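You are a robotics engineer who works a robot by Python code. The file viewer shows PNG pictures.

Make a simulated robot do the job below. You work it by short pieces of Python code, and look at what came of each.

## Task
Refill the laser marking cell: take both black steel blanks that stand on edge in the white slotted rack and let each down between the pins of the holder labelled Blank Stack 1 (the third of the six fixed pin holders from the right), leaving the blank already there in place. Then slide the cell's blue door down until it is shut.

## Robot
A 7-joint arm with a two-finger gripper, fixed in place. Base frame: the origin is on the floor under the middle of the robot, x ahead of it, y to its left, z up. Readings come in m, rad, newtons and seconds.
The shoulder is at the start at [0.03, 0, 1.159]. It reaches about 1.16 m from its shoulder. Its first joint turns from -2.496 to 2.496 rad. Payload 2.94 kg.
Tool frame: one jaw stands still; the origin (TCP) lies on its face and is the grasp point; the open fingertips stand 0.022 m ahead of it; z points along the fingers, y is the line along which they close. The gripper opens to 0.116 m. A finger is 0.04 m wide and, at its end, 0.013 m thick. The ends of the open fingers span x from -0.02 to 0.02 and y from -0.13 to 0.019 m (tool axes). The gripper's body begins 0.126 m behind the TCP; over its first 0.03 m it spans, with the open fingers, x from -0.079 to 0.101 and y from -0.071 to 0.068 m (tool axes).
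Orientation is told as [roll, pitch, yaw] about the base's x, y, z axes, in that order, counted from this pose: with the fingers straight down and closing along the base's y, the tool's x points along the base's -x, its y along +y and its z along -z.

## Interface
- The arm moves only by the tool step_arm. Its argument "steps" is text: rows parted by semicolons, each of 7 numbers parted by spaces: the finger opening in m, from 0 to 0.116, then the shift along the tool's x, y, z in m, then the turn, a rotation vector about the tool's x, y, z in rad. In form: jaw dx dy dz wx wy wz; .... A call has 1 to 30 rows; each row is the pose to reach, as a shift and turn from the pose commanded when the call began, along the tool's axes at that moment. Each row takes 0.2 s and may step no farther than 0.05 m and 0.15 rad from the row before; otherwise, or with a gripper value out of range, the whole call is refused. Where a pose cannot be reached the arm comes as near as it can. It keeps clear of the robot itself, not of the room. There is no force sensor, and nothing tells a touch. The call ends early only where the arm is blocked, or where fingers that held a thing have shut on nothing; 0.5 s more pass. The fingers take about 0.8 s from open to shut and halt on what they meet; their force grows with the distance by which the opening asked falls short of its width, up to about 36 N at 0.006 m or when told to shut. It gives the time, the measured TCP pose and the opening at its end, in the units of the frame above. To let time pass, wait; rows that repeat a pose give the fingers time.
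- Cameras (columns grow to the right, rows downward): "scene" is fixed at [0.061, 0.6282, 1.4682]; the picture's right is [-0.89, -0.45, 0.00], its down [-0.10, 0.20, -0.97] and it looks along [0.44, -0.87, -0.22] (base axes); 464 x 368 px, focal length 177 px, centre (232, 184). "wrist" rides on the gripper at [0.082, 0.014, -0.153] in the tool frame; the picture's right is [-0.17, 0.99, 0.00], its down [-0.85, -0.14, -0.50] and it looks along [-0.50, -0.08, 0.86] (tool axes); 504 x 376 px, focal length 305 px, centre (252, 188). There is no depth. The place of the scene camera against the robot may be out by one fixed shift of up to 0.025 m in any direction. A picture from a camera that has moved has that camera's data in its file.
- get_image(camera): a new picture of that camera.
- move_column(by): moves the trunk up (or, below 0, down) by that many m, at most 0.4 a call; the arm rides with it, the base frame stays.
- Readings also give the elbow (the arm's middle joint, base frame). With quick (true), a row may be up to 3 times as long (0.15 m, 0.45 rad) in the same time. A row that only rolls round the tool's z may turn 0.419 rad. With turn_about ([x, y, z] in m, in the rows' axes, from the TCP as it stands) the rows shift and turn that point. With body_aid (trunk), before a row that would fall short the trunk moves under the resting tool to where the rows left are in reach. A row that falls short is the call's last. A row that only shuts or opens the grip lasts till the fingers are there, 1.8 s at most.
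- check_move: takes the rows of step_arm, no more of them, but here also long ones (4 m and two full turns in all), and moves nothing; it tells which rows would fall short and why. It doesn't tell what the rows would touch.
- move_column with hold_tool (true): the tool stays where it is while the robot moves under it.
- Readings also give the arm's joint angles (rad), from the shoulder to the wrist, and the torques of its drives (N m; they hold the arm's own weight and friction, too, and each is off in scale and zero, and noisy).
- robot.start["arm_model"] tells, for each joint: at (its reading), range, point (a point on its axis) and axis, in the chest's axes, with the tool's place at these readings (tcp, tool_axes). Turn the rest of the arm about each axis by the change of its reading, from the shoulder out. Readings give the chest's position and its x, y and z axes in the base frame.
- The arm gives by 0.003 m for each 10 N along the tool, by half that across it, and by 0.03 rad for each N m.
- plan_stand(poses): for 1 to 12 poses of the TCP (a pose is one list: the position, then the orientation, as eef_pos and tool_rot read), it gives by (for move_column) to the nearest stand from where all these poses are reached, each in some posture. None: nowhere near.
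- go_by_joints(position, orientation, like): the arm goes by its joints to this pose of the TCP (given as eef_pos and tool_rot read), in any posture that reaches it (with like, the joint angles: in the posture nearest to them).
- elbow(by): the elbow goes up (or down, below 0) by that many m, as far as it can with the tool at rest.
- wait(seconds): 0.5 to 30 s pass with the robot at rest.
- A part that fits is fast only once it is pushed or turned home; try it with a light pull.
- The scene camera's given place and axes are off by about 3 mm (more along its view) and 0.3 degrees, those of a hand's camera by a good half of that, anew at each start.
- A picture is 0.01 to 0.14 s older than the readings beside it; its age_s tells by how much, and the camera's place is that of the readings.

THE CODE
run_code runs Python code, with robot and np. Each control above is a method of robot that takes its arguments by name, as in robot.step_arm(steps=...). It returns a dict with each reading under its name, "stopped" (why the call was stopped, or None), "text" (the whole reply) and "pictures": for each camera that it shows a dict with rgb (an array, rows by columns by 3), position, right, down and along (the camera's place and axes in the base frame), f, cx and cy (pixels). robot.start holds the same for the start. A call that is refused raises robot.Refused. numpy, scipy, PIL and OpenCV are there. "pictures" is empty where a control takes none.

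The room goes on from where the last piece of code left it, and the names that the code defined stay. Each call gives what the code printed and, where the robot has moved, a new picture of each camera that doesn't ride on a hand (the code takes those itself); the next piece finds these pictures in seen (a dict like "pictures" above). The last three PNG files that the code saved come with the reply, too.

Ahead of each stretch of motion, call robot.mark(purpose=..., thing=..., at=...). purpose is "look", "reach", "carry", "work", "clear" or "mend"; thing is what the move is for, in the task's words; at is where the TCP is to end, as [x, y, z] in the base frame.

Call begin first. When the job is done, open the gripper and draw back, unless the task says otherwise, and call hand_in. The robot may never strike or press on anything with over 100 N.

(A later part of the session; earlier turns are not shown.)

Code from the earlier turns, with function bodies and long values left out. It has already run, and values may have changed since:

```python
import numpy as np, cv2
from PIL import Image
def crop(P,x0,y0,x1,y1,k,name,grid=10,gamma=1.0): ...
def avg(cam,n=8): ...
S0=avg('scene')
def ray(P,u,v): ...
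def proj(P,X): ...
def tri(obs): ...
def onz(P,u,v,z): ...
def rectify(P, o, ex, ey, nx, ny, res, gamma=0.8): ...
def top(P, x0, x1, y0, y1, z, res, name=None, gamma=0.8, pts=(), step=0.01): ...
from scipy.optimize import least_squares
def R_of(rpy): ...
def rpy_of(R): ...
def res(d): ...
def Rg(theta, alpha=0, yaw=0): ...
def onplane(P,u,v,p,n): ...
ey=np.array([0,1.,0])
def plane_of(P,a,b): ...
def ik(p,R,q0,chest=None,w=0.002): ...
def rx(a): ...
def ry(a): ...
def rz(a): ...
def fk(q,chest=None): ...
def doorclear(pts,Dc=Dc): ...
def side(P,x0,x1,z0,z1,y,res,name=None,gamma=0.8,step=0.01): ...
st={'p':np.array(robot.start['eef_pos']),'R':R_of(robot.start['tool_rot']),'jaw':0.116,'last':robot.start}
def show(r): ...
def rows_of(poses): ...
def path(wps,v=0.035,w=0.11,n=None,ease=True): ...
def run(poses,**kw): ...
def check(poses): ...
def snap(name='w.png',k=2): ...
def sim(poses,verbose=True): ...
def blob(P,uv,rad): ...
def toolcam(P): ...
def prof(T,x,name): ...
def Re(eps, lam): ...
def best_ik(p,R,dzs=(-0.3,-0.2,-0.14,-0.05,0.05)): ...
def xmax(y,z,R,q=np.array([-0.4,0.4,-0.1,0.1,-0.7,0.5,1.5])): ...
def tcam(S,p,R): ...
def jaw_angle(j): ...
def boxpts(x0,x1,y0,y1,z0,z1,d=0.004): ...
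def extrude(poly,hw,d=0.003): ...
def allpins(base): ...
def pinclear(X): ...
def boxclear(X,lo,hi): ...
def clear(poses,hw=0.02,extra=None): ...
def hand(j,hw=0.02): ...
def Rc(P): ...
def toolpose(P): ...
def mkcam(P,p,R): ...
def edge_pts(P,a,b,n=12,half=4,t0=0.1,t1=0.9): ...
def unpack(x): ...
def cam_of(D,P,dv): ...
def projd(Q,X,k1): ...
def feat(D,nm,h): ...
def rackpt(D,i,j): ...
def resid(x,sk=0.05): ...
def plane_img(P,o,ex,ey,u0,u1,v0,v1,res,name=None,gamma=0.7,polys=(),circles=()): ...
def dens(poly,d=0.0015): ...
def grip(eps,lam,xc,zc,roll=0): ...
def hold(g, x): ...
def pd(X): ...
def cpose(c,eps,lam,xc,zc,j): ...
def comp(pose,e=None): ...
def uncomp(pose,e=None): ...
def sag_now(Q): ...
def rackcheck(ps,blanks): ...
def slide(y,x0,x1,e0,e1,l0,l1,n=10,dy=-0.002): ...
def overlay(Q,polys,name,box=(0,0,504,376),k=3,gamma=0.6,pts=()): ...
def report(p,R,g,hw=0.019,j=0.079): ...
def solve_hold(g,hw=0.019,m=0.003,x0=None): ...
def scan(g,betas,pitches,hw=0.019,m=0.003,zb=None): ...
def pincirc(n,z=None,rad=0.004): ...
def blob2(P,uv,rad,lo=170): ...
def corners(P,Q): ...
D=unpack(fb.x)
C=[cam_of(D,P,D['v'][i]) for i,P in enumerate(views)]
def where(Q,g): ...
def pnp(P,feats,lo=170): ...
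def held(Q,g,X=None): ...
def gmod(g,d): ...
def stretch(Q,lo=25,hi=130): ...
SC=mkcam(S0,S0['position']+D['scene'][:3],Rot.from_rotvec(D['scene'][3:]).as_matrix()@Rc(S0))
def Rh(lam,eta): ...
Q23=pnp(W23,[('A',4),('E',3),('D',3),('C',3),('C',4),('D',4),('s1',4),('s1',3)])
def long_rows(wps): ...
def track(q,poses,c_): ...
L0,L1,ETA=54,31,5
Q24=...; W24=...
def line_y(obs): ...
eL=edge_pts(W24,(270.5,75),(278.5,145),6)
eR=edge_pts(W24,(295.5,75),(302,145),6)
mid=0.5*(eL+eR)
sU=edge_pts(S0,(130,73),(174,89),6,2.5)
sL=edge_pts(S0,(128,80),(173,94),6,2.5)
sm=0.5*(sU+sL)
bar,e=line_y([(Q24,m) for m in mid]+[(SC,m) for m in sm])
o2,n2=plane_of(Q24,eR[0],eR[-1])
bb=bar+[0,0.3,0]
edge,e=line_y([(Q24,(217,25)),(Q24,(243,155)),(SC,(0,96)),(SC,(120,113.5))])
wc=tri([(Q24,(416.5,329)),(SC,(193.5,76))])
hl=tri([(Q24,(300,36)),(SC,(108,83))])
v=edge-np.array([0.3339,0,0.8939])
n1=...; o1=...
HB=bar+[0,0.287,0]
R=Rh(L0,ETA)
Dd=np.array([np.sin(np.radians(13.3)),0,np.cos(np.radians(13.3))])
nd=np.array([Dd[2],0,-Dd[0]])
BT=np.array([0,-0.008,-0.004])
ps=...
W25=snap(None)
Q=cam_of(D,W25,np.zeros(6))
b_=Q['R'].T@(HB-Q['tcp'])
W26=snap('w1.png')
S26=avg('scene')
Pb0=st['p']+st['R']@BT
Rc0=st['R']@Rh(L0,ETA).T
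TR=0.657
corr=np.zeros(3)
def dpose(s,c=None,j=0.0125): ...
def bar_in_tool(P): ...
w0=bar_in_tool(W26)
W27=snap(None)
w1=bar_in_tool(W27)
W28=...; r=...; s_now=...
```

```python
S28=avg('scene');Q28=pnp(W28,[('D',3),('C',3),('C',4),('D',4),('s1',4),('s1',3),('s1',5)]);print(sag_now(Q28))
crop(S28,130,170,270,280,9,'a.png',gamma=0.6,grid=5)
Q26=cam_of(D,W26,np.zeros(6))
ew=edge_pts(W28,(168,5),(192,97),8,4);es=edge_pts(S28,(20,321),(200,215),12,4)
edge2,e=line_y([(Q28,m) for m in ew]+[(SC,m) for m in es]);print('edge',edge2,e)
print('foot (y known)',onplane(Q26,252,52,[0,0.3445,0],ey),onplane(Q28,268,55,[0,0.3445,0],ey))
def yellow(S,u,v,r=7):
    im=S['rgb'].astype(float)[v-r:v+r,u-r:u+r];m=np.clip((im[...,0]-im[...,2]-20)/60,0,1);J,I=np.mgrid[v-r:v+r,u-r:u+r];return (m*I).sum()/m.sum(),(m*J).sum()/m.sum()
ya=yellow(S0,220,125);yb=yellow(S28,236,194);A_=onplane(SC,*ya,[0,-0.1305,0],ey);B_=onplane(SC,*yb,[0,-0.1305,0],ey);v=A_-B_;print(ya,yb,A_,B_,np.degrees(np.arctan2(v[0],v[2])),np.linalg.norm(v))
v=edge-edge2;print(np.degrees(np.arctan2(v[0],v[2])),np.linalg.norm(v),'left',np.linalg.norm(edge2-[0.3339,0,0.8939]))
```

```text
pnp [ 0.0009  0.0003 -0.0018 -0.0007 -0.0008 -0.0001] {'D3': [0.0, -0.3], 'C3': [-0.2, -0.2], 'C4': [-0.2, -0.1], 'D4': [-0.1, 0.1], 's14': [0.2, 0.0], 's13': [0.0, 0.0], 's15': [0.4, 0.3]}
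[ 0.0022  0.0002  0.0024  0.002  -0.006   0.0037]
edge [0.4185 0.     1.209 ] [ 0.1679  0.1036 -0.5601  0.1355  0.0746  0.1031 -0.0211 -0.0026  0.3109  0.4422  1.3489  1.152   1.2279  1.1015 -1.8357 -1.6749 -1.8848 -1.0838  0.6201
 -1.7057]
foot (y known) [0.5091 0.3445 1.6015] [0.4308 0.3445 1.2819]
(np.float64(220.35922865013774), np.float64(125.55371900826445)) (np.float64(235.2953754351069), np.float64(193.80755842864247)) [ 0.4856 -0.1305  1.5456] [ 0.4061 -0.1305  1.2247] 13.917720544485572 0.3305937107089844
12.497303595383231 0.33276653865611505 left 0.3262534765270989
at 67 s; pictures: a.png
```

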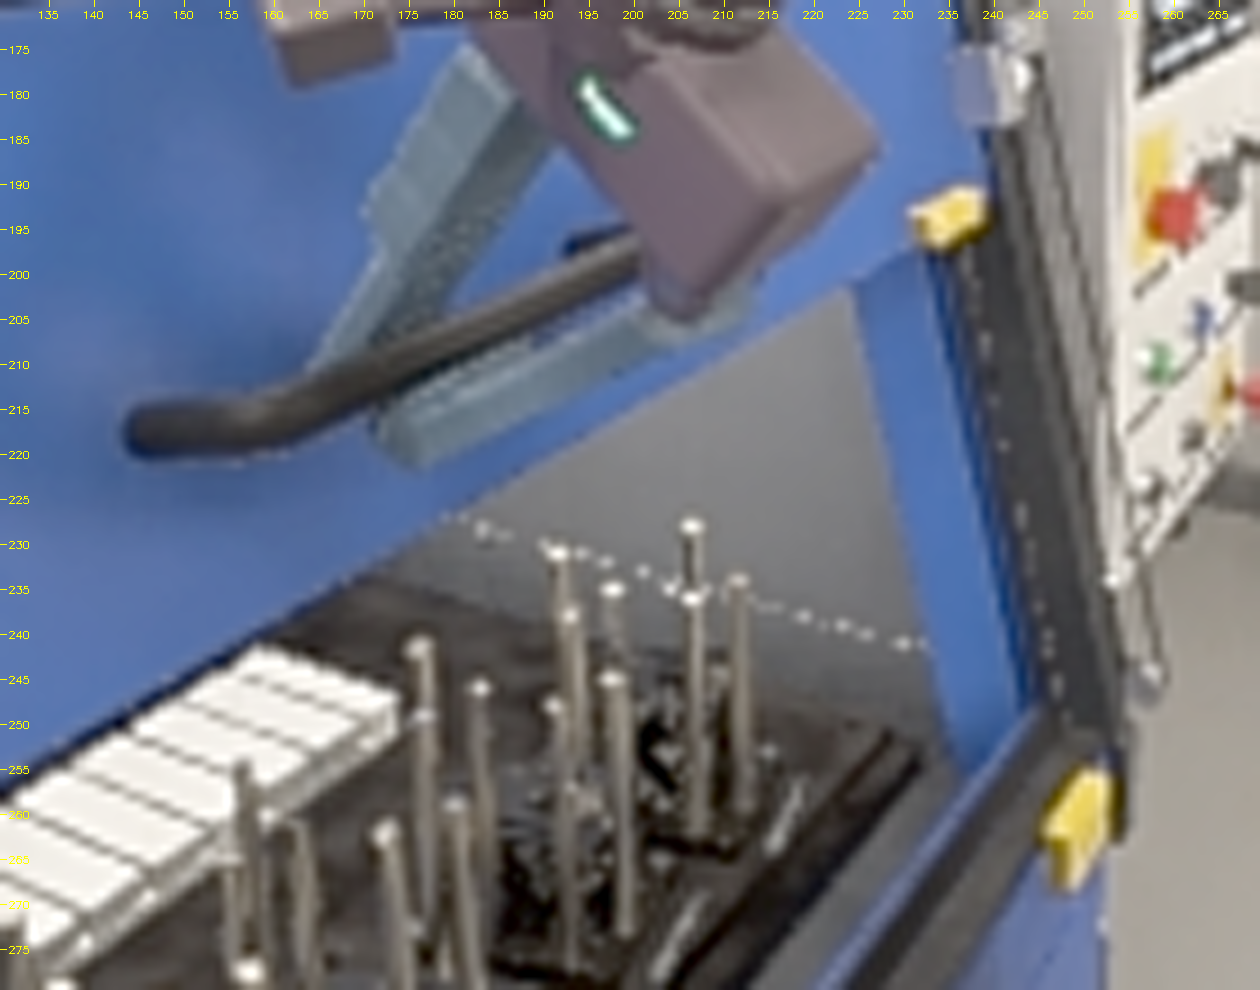

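```python
def cfun(s): return -nd*(0.003*min((s-0.335)/0.08,1)+np.tan(np.radians(0.6))*(s-0.335))
ss=s_now+np.cumsum([0.008,0.016]+[0.0245]*10+[0.02,0.014,0.008,0.004]);print(ss[-1])
ps=[dpose(s,cfun(s)) for s in ss];r=robot.check_move(steps=rows_of(ps+[dpose(0.68,cfun(0.68))]));print(r['text'])
if 'every row' in r['text']:
    r=run(ps);s_now=ss[-1];W29=snap('w1.png');Q29=cam_of(D,W29,np.zeros(6));w3=bar_in_tool(W29)
    S29=avg('scene');crop(S29,150,220,300,368,7,'a.png',gamma=0.7)
```

```text
0.65
every row is in reach
t 70.5 stopped None pos [0.3193 0.2858 0.984 ] err [0.0043 0.0002 0.001 ] rot err [0.0068 0.0022 0.0061] jaw 0.0128
  q [-1.218, 0.188, -0.339, 0.634, 0.496, 0.012, 2.69] tq [-5.46, 0.97, 12.14, 0.68, 0.19, 12.93, 0.05] chest [0.0042, 0.0019, 1.2039]
bar in tool [-0.0072 -0.0243] rms 6e-05 world [0.3003 0.2876 1.0005] travel 0.6319 normal -0.0132
at 71 s; pictures: scene, w1.png, a.png
```

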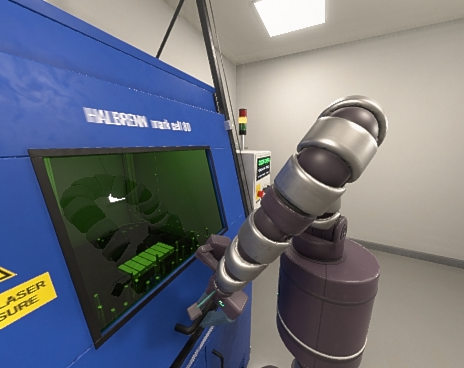

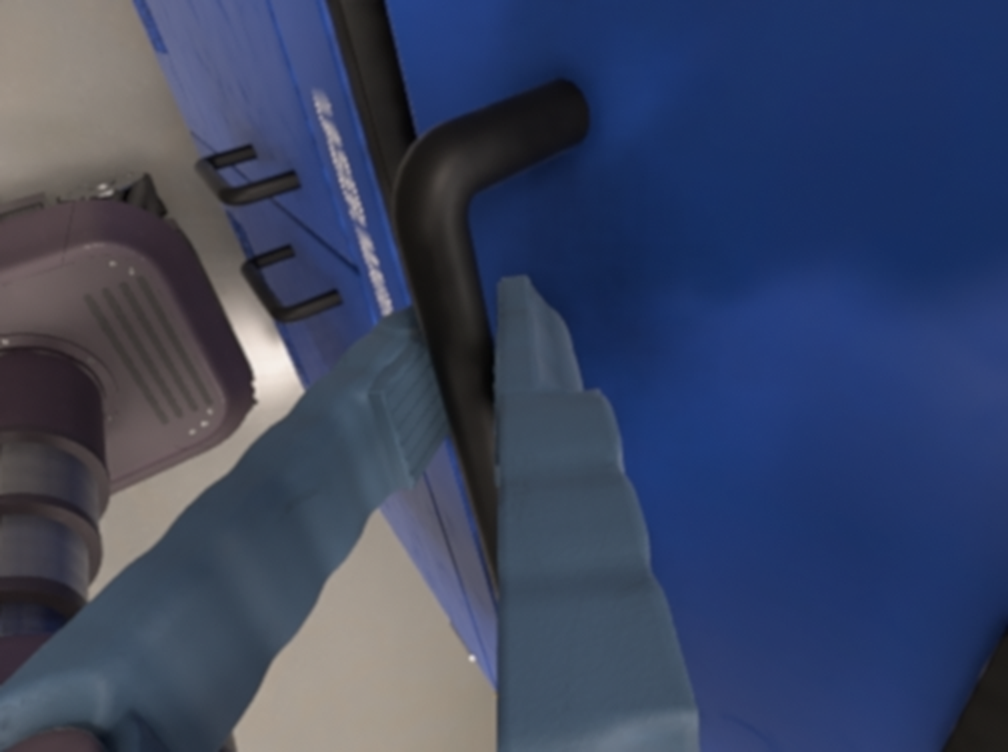

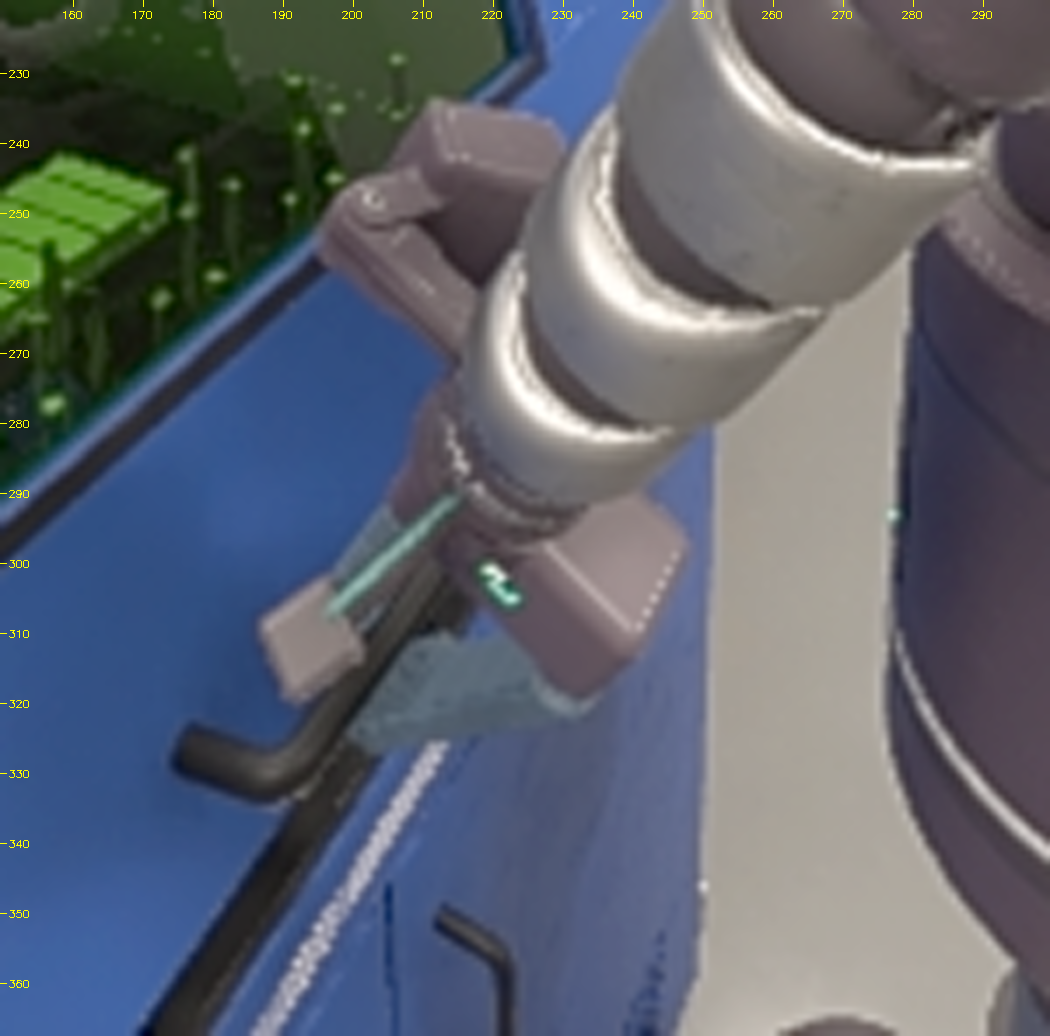

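```python
def blue_edges(P,rows,c0,c1):
    im=P['rgb'].astype(float);b=im[...,2]-im[...,0];o=[]
    for v in rows:
        a,c=int(c0(v)),int(c1(v));s=b[v,a:c];i=s.argmin();lo=s[i]
        def cross(d):
            k=i
            while 0<k<len(s)-4 and s[k]<lo+18: k+=d
            hi=s[np.clip(k+3*d,0,len(s)-1)];th=0.5*(lo+hi);k=i
            while s[k]<th: k+=d
            return a+k-d*(s[k]-th)/(s[k]-s[k-d])
        o.append((v,cross(-1),cross(1)))
    return np.array(o)
def gap(S,W=None):
    e=blue_edges(S,range(342,367,3),lambda v:175+(366-v)*0.72-16,lambda v:175+(366-v)*0.72+14)
    print('scene dark band px',(e[:,2]-e[:,1]).round(2))
    nn=np.array([np.cos(np.radians(13.5)),0,-np.sin(np.radians(13.5))]);Pd=np.array([0.5096,0,1.6012])
    de=np.mean([onplane(SC,u,v,Pd,nn) for v,u,_ in e],0);le=np.mean([onplane(SC,u,v,[0.3339,0,0.8939],nn) for v,_,u in e],0);print('door edge',de,'ledge',le)
    return e
es=gap(S29)
ew=blue_edges(W29,range(4,60,8),lambda v:177+v*0.3-26,lambda v:177+v*0.3+28);print(ew)
print('door edge',*line_y([(Q29,(r[2],r[0])) for r in ew]+[(SC,(r[1],r[0])) for r in es]))
print('ledge',*line_y([(Q29,(r[1],r[0])) for r in ew]+[(SC,(r[2],r[0])) for r in es]))
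print('foot',tri([(Q29,(283,55.5)),(SC,(176,326.3))]))
crop(W29,140,0,240,110,10,'a.png',gamma=0.45);crop(S29,160,325,215,368,18,'b.png',gamma=0.45,grid=5)
```

```text
scene dark band px [ 8.88  9.08  9.18  9.14  9.02  9.26  9.53  9.89 10.01]
door edge [0.3425 0.3562 0.9051] ledge [0.331  0.3333 0.882 ]
[[  4.     164.0227 192.6739]
 [ 12.     166.2826 194.6429]
 [ 20.     168.4286 196.6316]
 [ 28.     170.6304 198.5476]
 [ 36.     173.1957 200.4   ]
 [ 44.     175.15   202.    ]
 [ 52.     177.3947 203.9   ]]
door edge [0.3335 0.     0.9222] [ 0.0249  0.0744  0.1432  0.1413  0.0774 -0.2318 -0.2493  0.1296  0.0689  0.046   0.0136 -0.0079 -0.0018 -0.0232 -0.079  -0.1234]
ledge [0.3264 0.     0.8916] [ 0.1465  0.1203 -0.0155 -0.0976  0.1697 -0.1503 -0.1912  0.0701 -0.0502 -0.0504  0.0644  0.2511  0.169   0.0312 -0.2148 -0.2497]
foot (array([0.3563, 0.3437, 0.9756]), [array([1.8, 0.1]), array([0.2, 0.4])])
at 71 s; pictures: a.png, b.png
```

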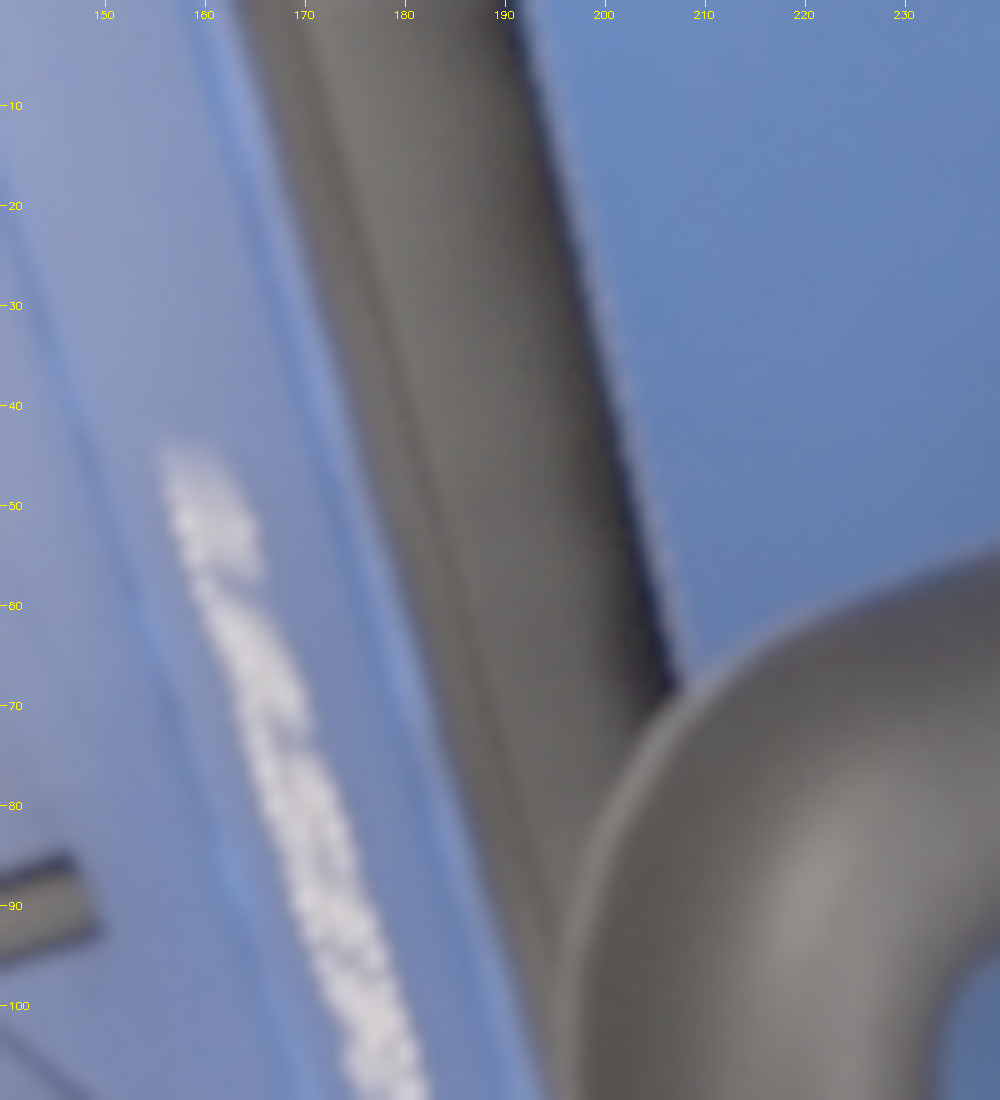

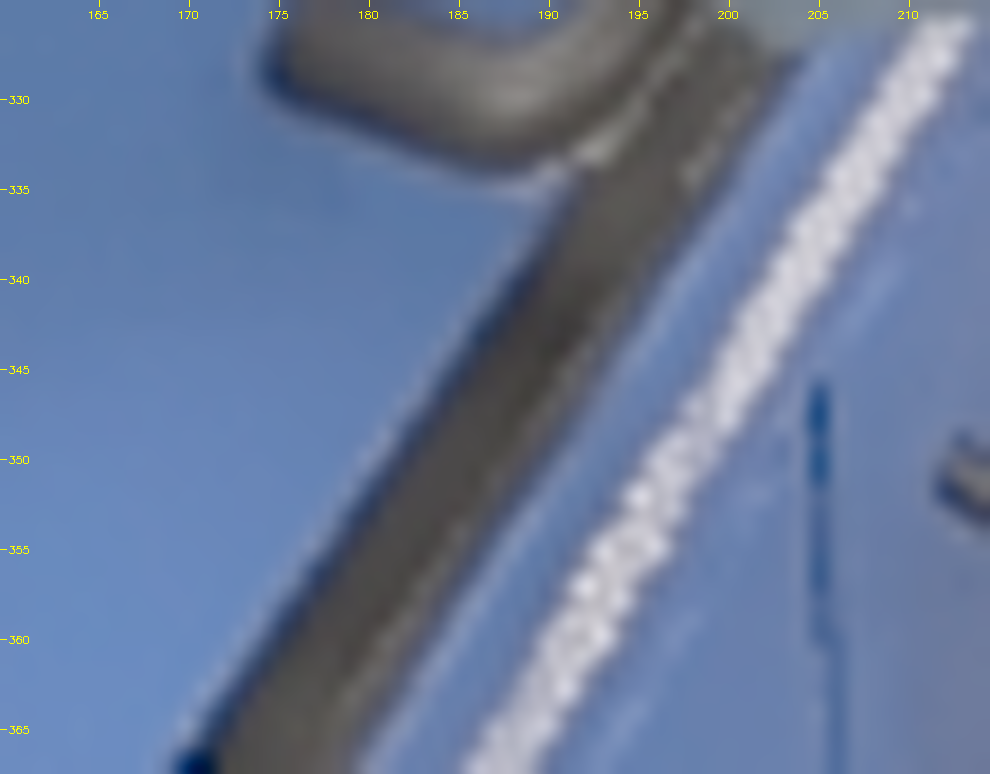

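```python
def band(P):
    e=blue_edges(P,range(4,60,8),lambda v:180+v*0.28-30,lambda v:180+v*0.28+28);return (e[:,2]-e[:,1]).mean(),e[:,1].mean(),e[:,2].mean()
cend=cfun(s_now)+0.003*nd;b0=band(W29);print(b0)
r=run([dpose(s_now+0.005,cend),dpose(s_now+0.011,cend)]);s_now+=0.011;Wx=snap(None);b1=band(Wx);print(s_now,b1)
rate=(b0[0]-b1[0])/11;print('px per mm',rate)
if rate>0.5:
    for k in range(4):
        b0=b1;r=run([dpose(s_now+0.005,cend)]);s_now+=0.005;Wx=snap(None);b1=band(Wx);print(s_now,b1)
        if r['stopped'] or b0[0]-b1[0]<0.6*5*rate: break
crop(Wx,140,0,240,110,10,'a.png',gamma=0.45)
```

```text
(np.float64(27.670176712249283), np.float64(170.72924731365399), np.float64(198.39942402590327))
t 71.2 stopped None pos [0.318  0.2851 0.9745] err [ 0.0026 -0.0005  0.0029] rot err [0.0058 0.0023 0.0061] jaw 0.0128
  q [-1.218, 0.199, -0.337, 0.632, 0.503, 0.005, 2.697] tq [-4.51, -0.32, 8.83, -3.43, 0.2, 7.76, 0.11] chest [0.0022, 0.0021, 1.2029]
0.661 (np.float64(20.615165501746084), np.float64(178.1451131711266), np.float64(198.76027867287266))
px per mm 0.6413646555002909
t 71.7 stopped None pos [0.3177 0.2844 0.9696] err [ 0.0034 -0.0012  0.0029] rot err [0.0058 0.0023 0.0061] jaw 0.0128
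  q [-1.222, 0.204, -0.339, 0.632, 0.508, 0.002, 2.702] tq [-4.47, 5.57, 9.76, -5.47, 0.14, 7.4, 0.11] chest [0.002, 0.0019, 1.203]
0.666 (np.float64(15.578985441690723), np.float64(178.86944349510136), np.float64(194.4484289367921))
t 72.1 stopped None pos [0.3176 0.2844 0.9696] err [ 0.0045 -0.0012  0.0078] rot err [0.0028 0.0014 0.0032] jaw 0.0128
  q [-1.223, 0.204, -0.34, 0.63, 0.511, 0.003, 2.702] tq [-6.68, 24.01, 18.45, -5.67, 0.31, 13.65, 0.18] chest [0.0023, 0.0006, 1.2035]
0.671 (np.float64(15.525860595399658), np.float64(178.93379796894834), np.float64(194.45965856434802))
at 72 s; pictures: scene, a.png
```

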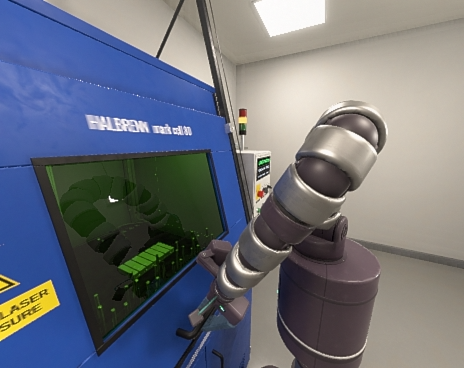

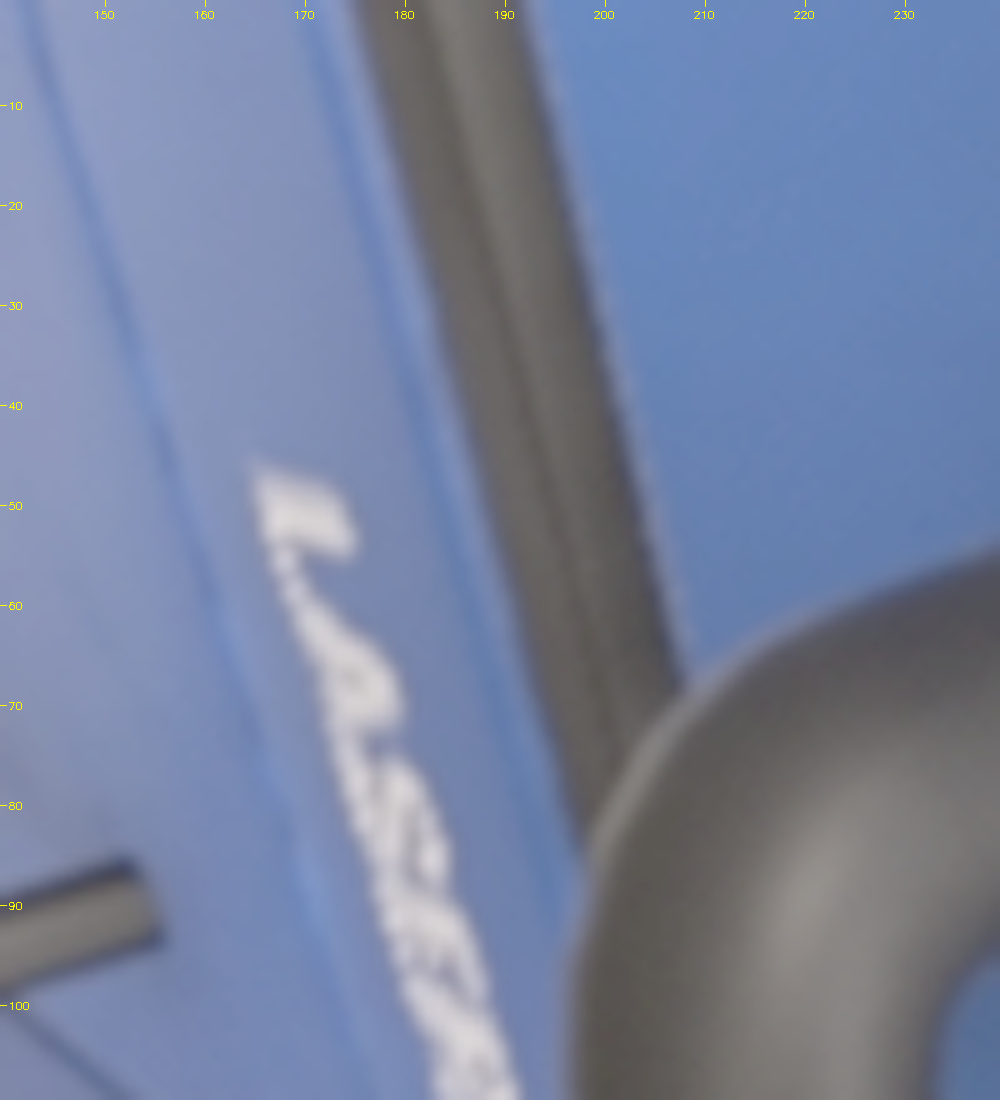

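```python
Sshut=avg('scene')
pu,Ru,_=dpose(0.6635,cend+0.002*nd)
pend=pu+Ru@np.array([0,0.006,-0.085])+np.array([0.005,0,0.07])
robot.mark(purpose='clear',thing="handle of the cell's blue door",at=[round(float(v),3) for v in pend])
run([(pu,Ru,0.0125),(pu,Ru,0.05)])
ps=path([(pu+Ru@np.array([0,0.005,-0.012]),Ru,0.05),(pu+Ru@np.array([0,0.008,-0.06]),Ru,0.06),(pend,Ru,0.09)],v=0.028)
r=robot.check_move(steps=rows_of(ps));print(r['text'],pend)
if 'every row' in r['text']:
    run(ps);W30=snap('w1.png');S30=avg('scene');crop(S30,130,90,310,368,4,'a.png',gamma=0.75)
    print('door change since shut',np.abs(S30['rgb'][100:330,0:110].astype(float)-Sshut['rgb'][100:330,0:110]).mean(),cv2.phaseCorrelate(S30['rgb'][95:145,70:200].mean(2),Sshut['rgb'][95:145,70:200].mean(2)))
```

```text
t 73.0 stopped None pos [0.3177 0.2843 0.9695] err [ 0.0009 -0.0013  0.0008] rot err [-0.0062  0.0018 -0.0008] jaw 0.0496
  q [-1.216, 0.204, -0.346, 0.628, 0.513, 0.01, 2.704] tq [-0.58, -7.4, 2.75, 1.35, 0.13, 3.05, 0.13] chest [0.0006, 0.0018, 1.2032]
every row is in reach [0.2833 0.2932 1.1143]
t 75.3 stopped None pos [0.2799 0.2916 1.1148] err [-0.0034 -0.0016  0.0005] rot err [ 0.0016 -0.0035  0.0015] jaw 0.09
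  q [-1.292, 0.061, -0.435, 0.607, 0.583, 0.19, 2.559] tq [-0.08, -9.09, 0.21, -1.62, -0.66, -0.12, 0.04] chest [0.0013, 0.002, 1.2037]
door change since shut 4.282424242424242 ((0.5117692613369371, -0.023890124369668087), 0.9936944924737249)
at 75 s; pictures: scene, w1.png, a.png
```

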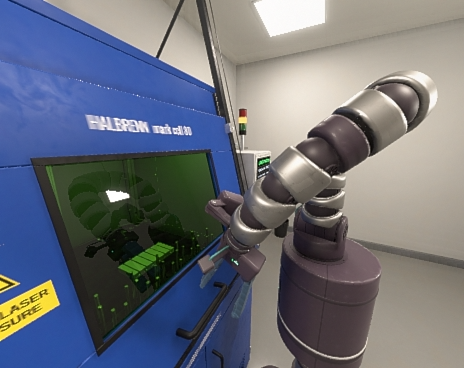

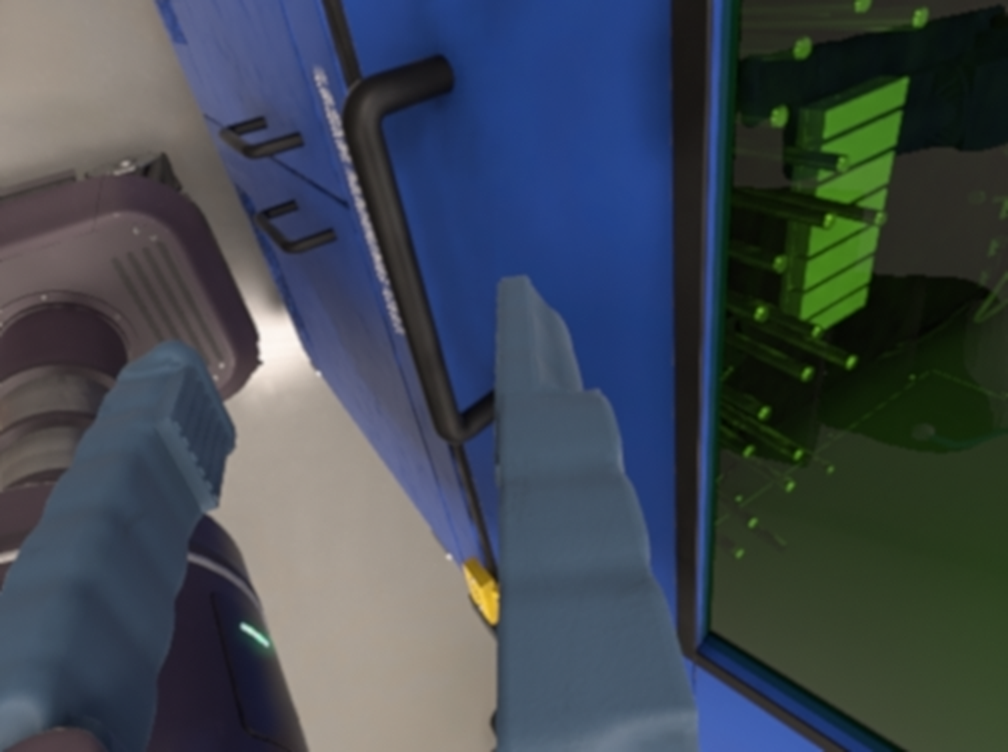

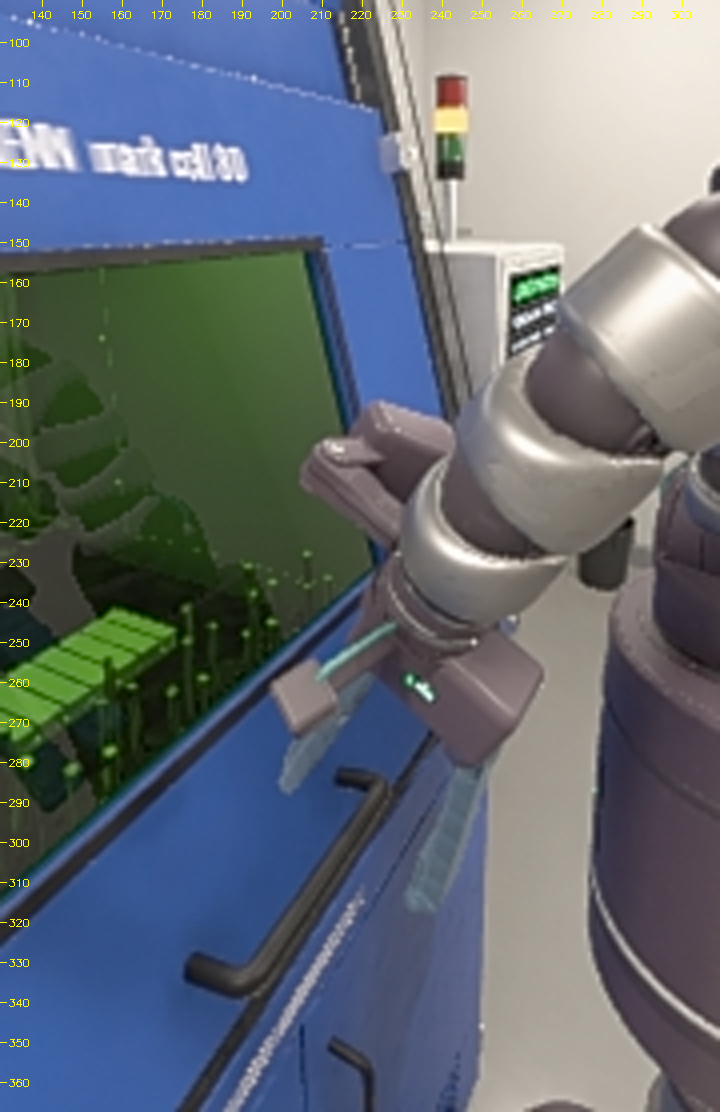

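```python
crop(W30,210,250,270,330,12,'a.png',gamma=0.6)
a=np.hstack([S['rgb'][100:185,232:276] for S in (S28,S30)]);Image.fromarray(a).resize((88*10,85*10),Image.BICUBIC).save('b.png')
print(np.abs(S30['rgb'][110:140,80:195].astype(float)-Sshut['rgb'][110:140,80:195]).mean(),np.abs(S30['rgb'][110:140,80:195].astype(float)-S29['rgb'][110:140,80:195]).mean())
X=np.array(st['last']['eef_pos'])+np.vstack(list(hand(0.09).values()))@st['R'].T;print('hand to door',((np.array([0.5096,0,1.6012])-X)@nd).min())
```

```text
1.9114975845410629 34.360676328502414
hand to door 0.08650932653873962
at 75 s; pictures: a.png, b.png
```

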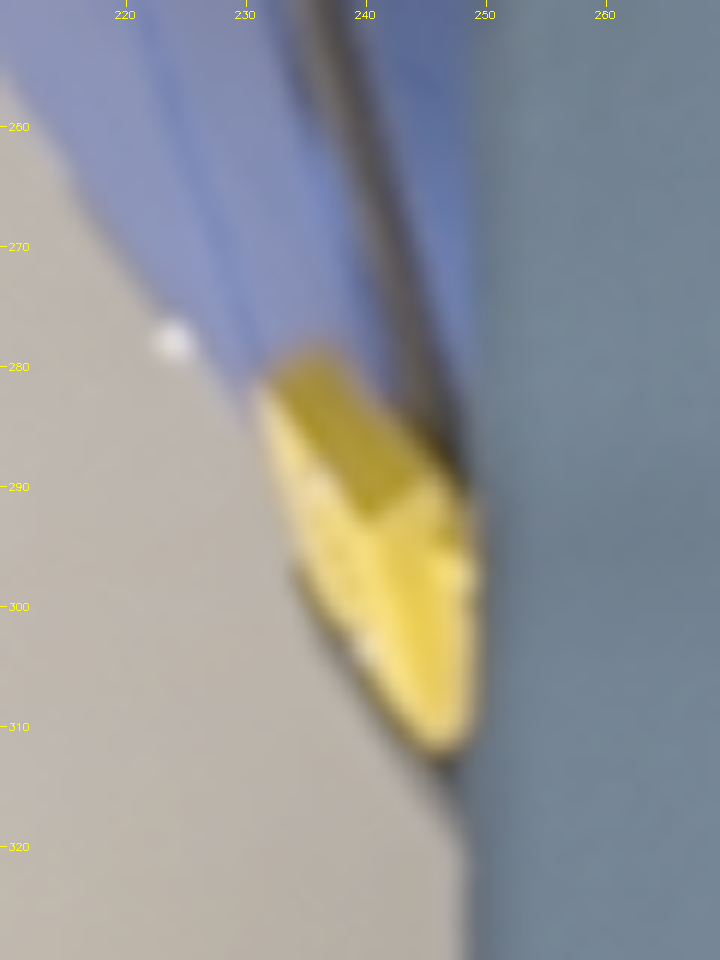

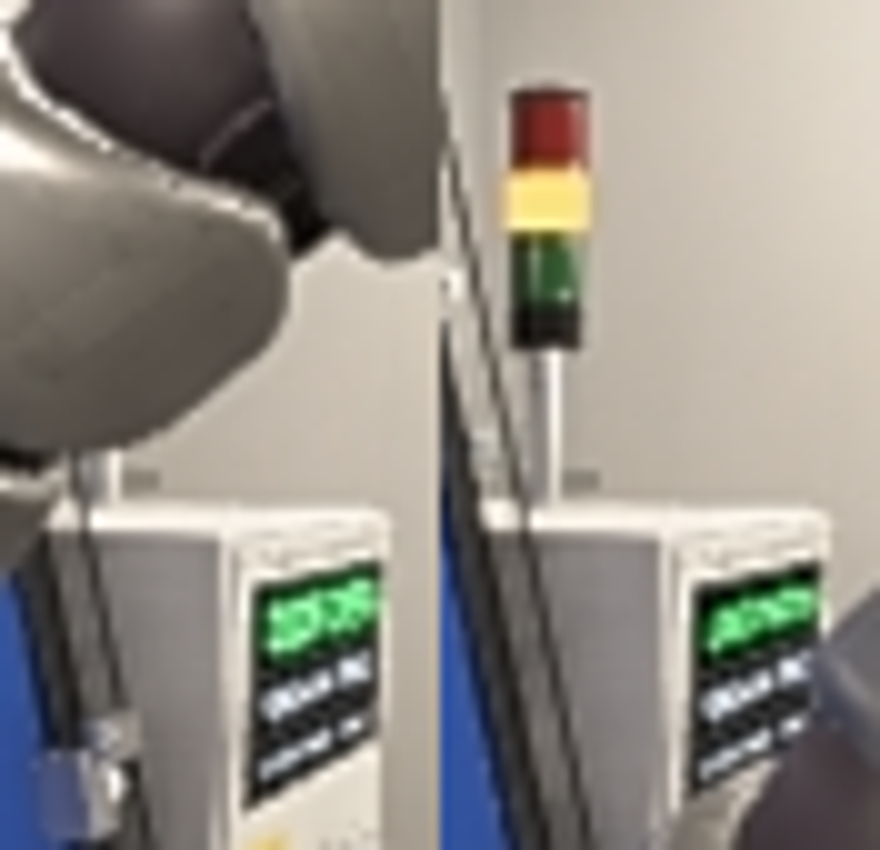

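Request:
hand_in()

```text
Handed in.
```

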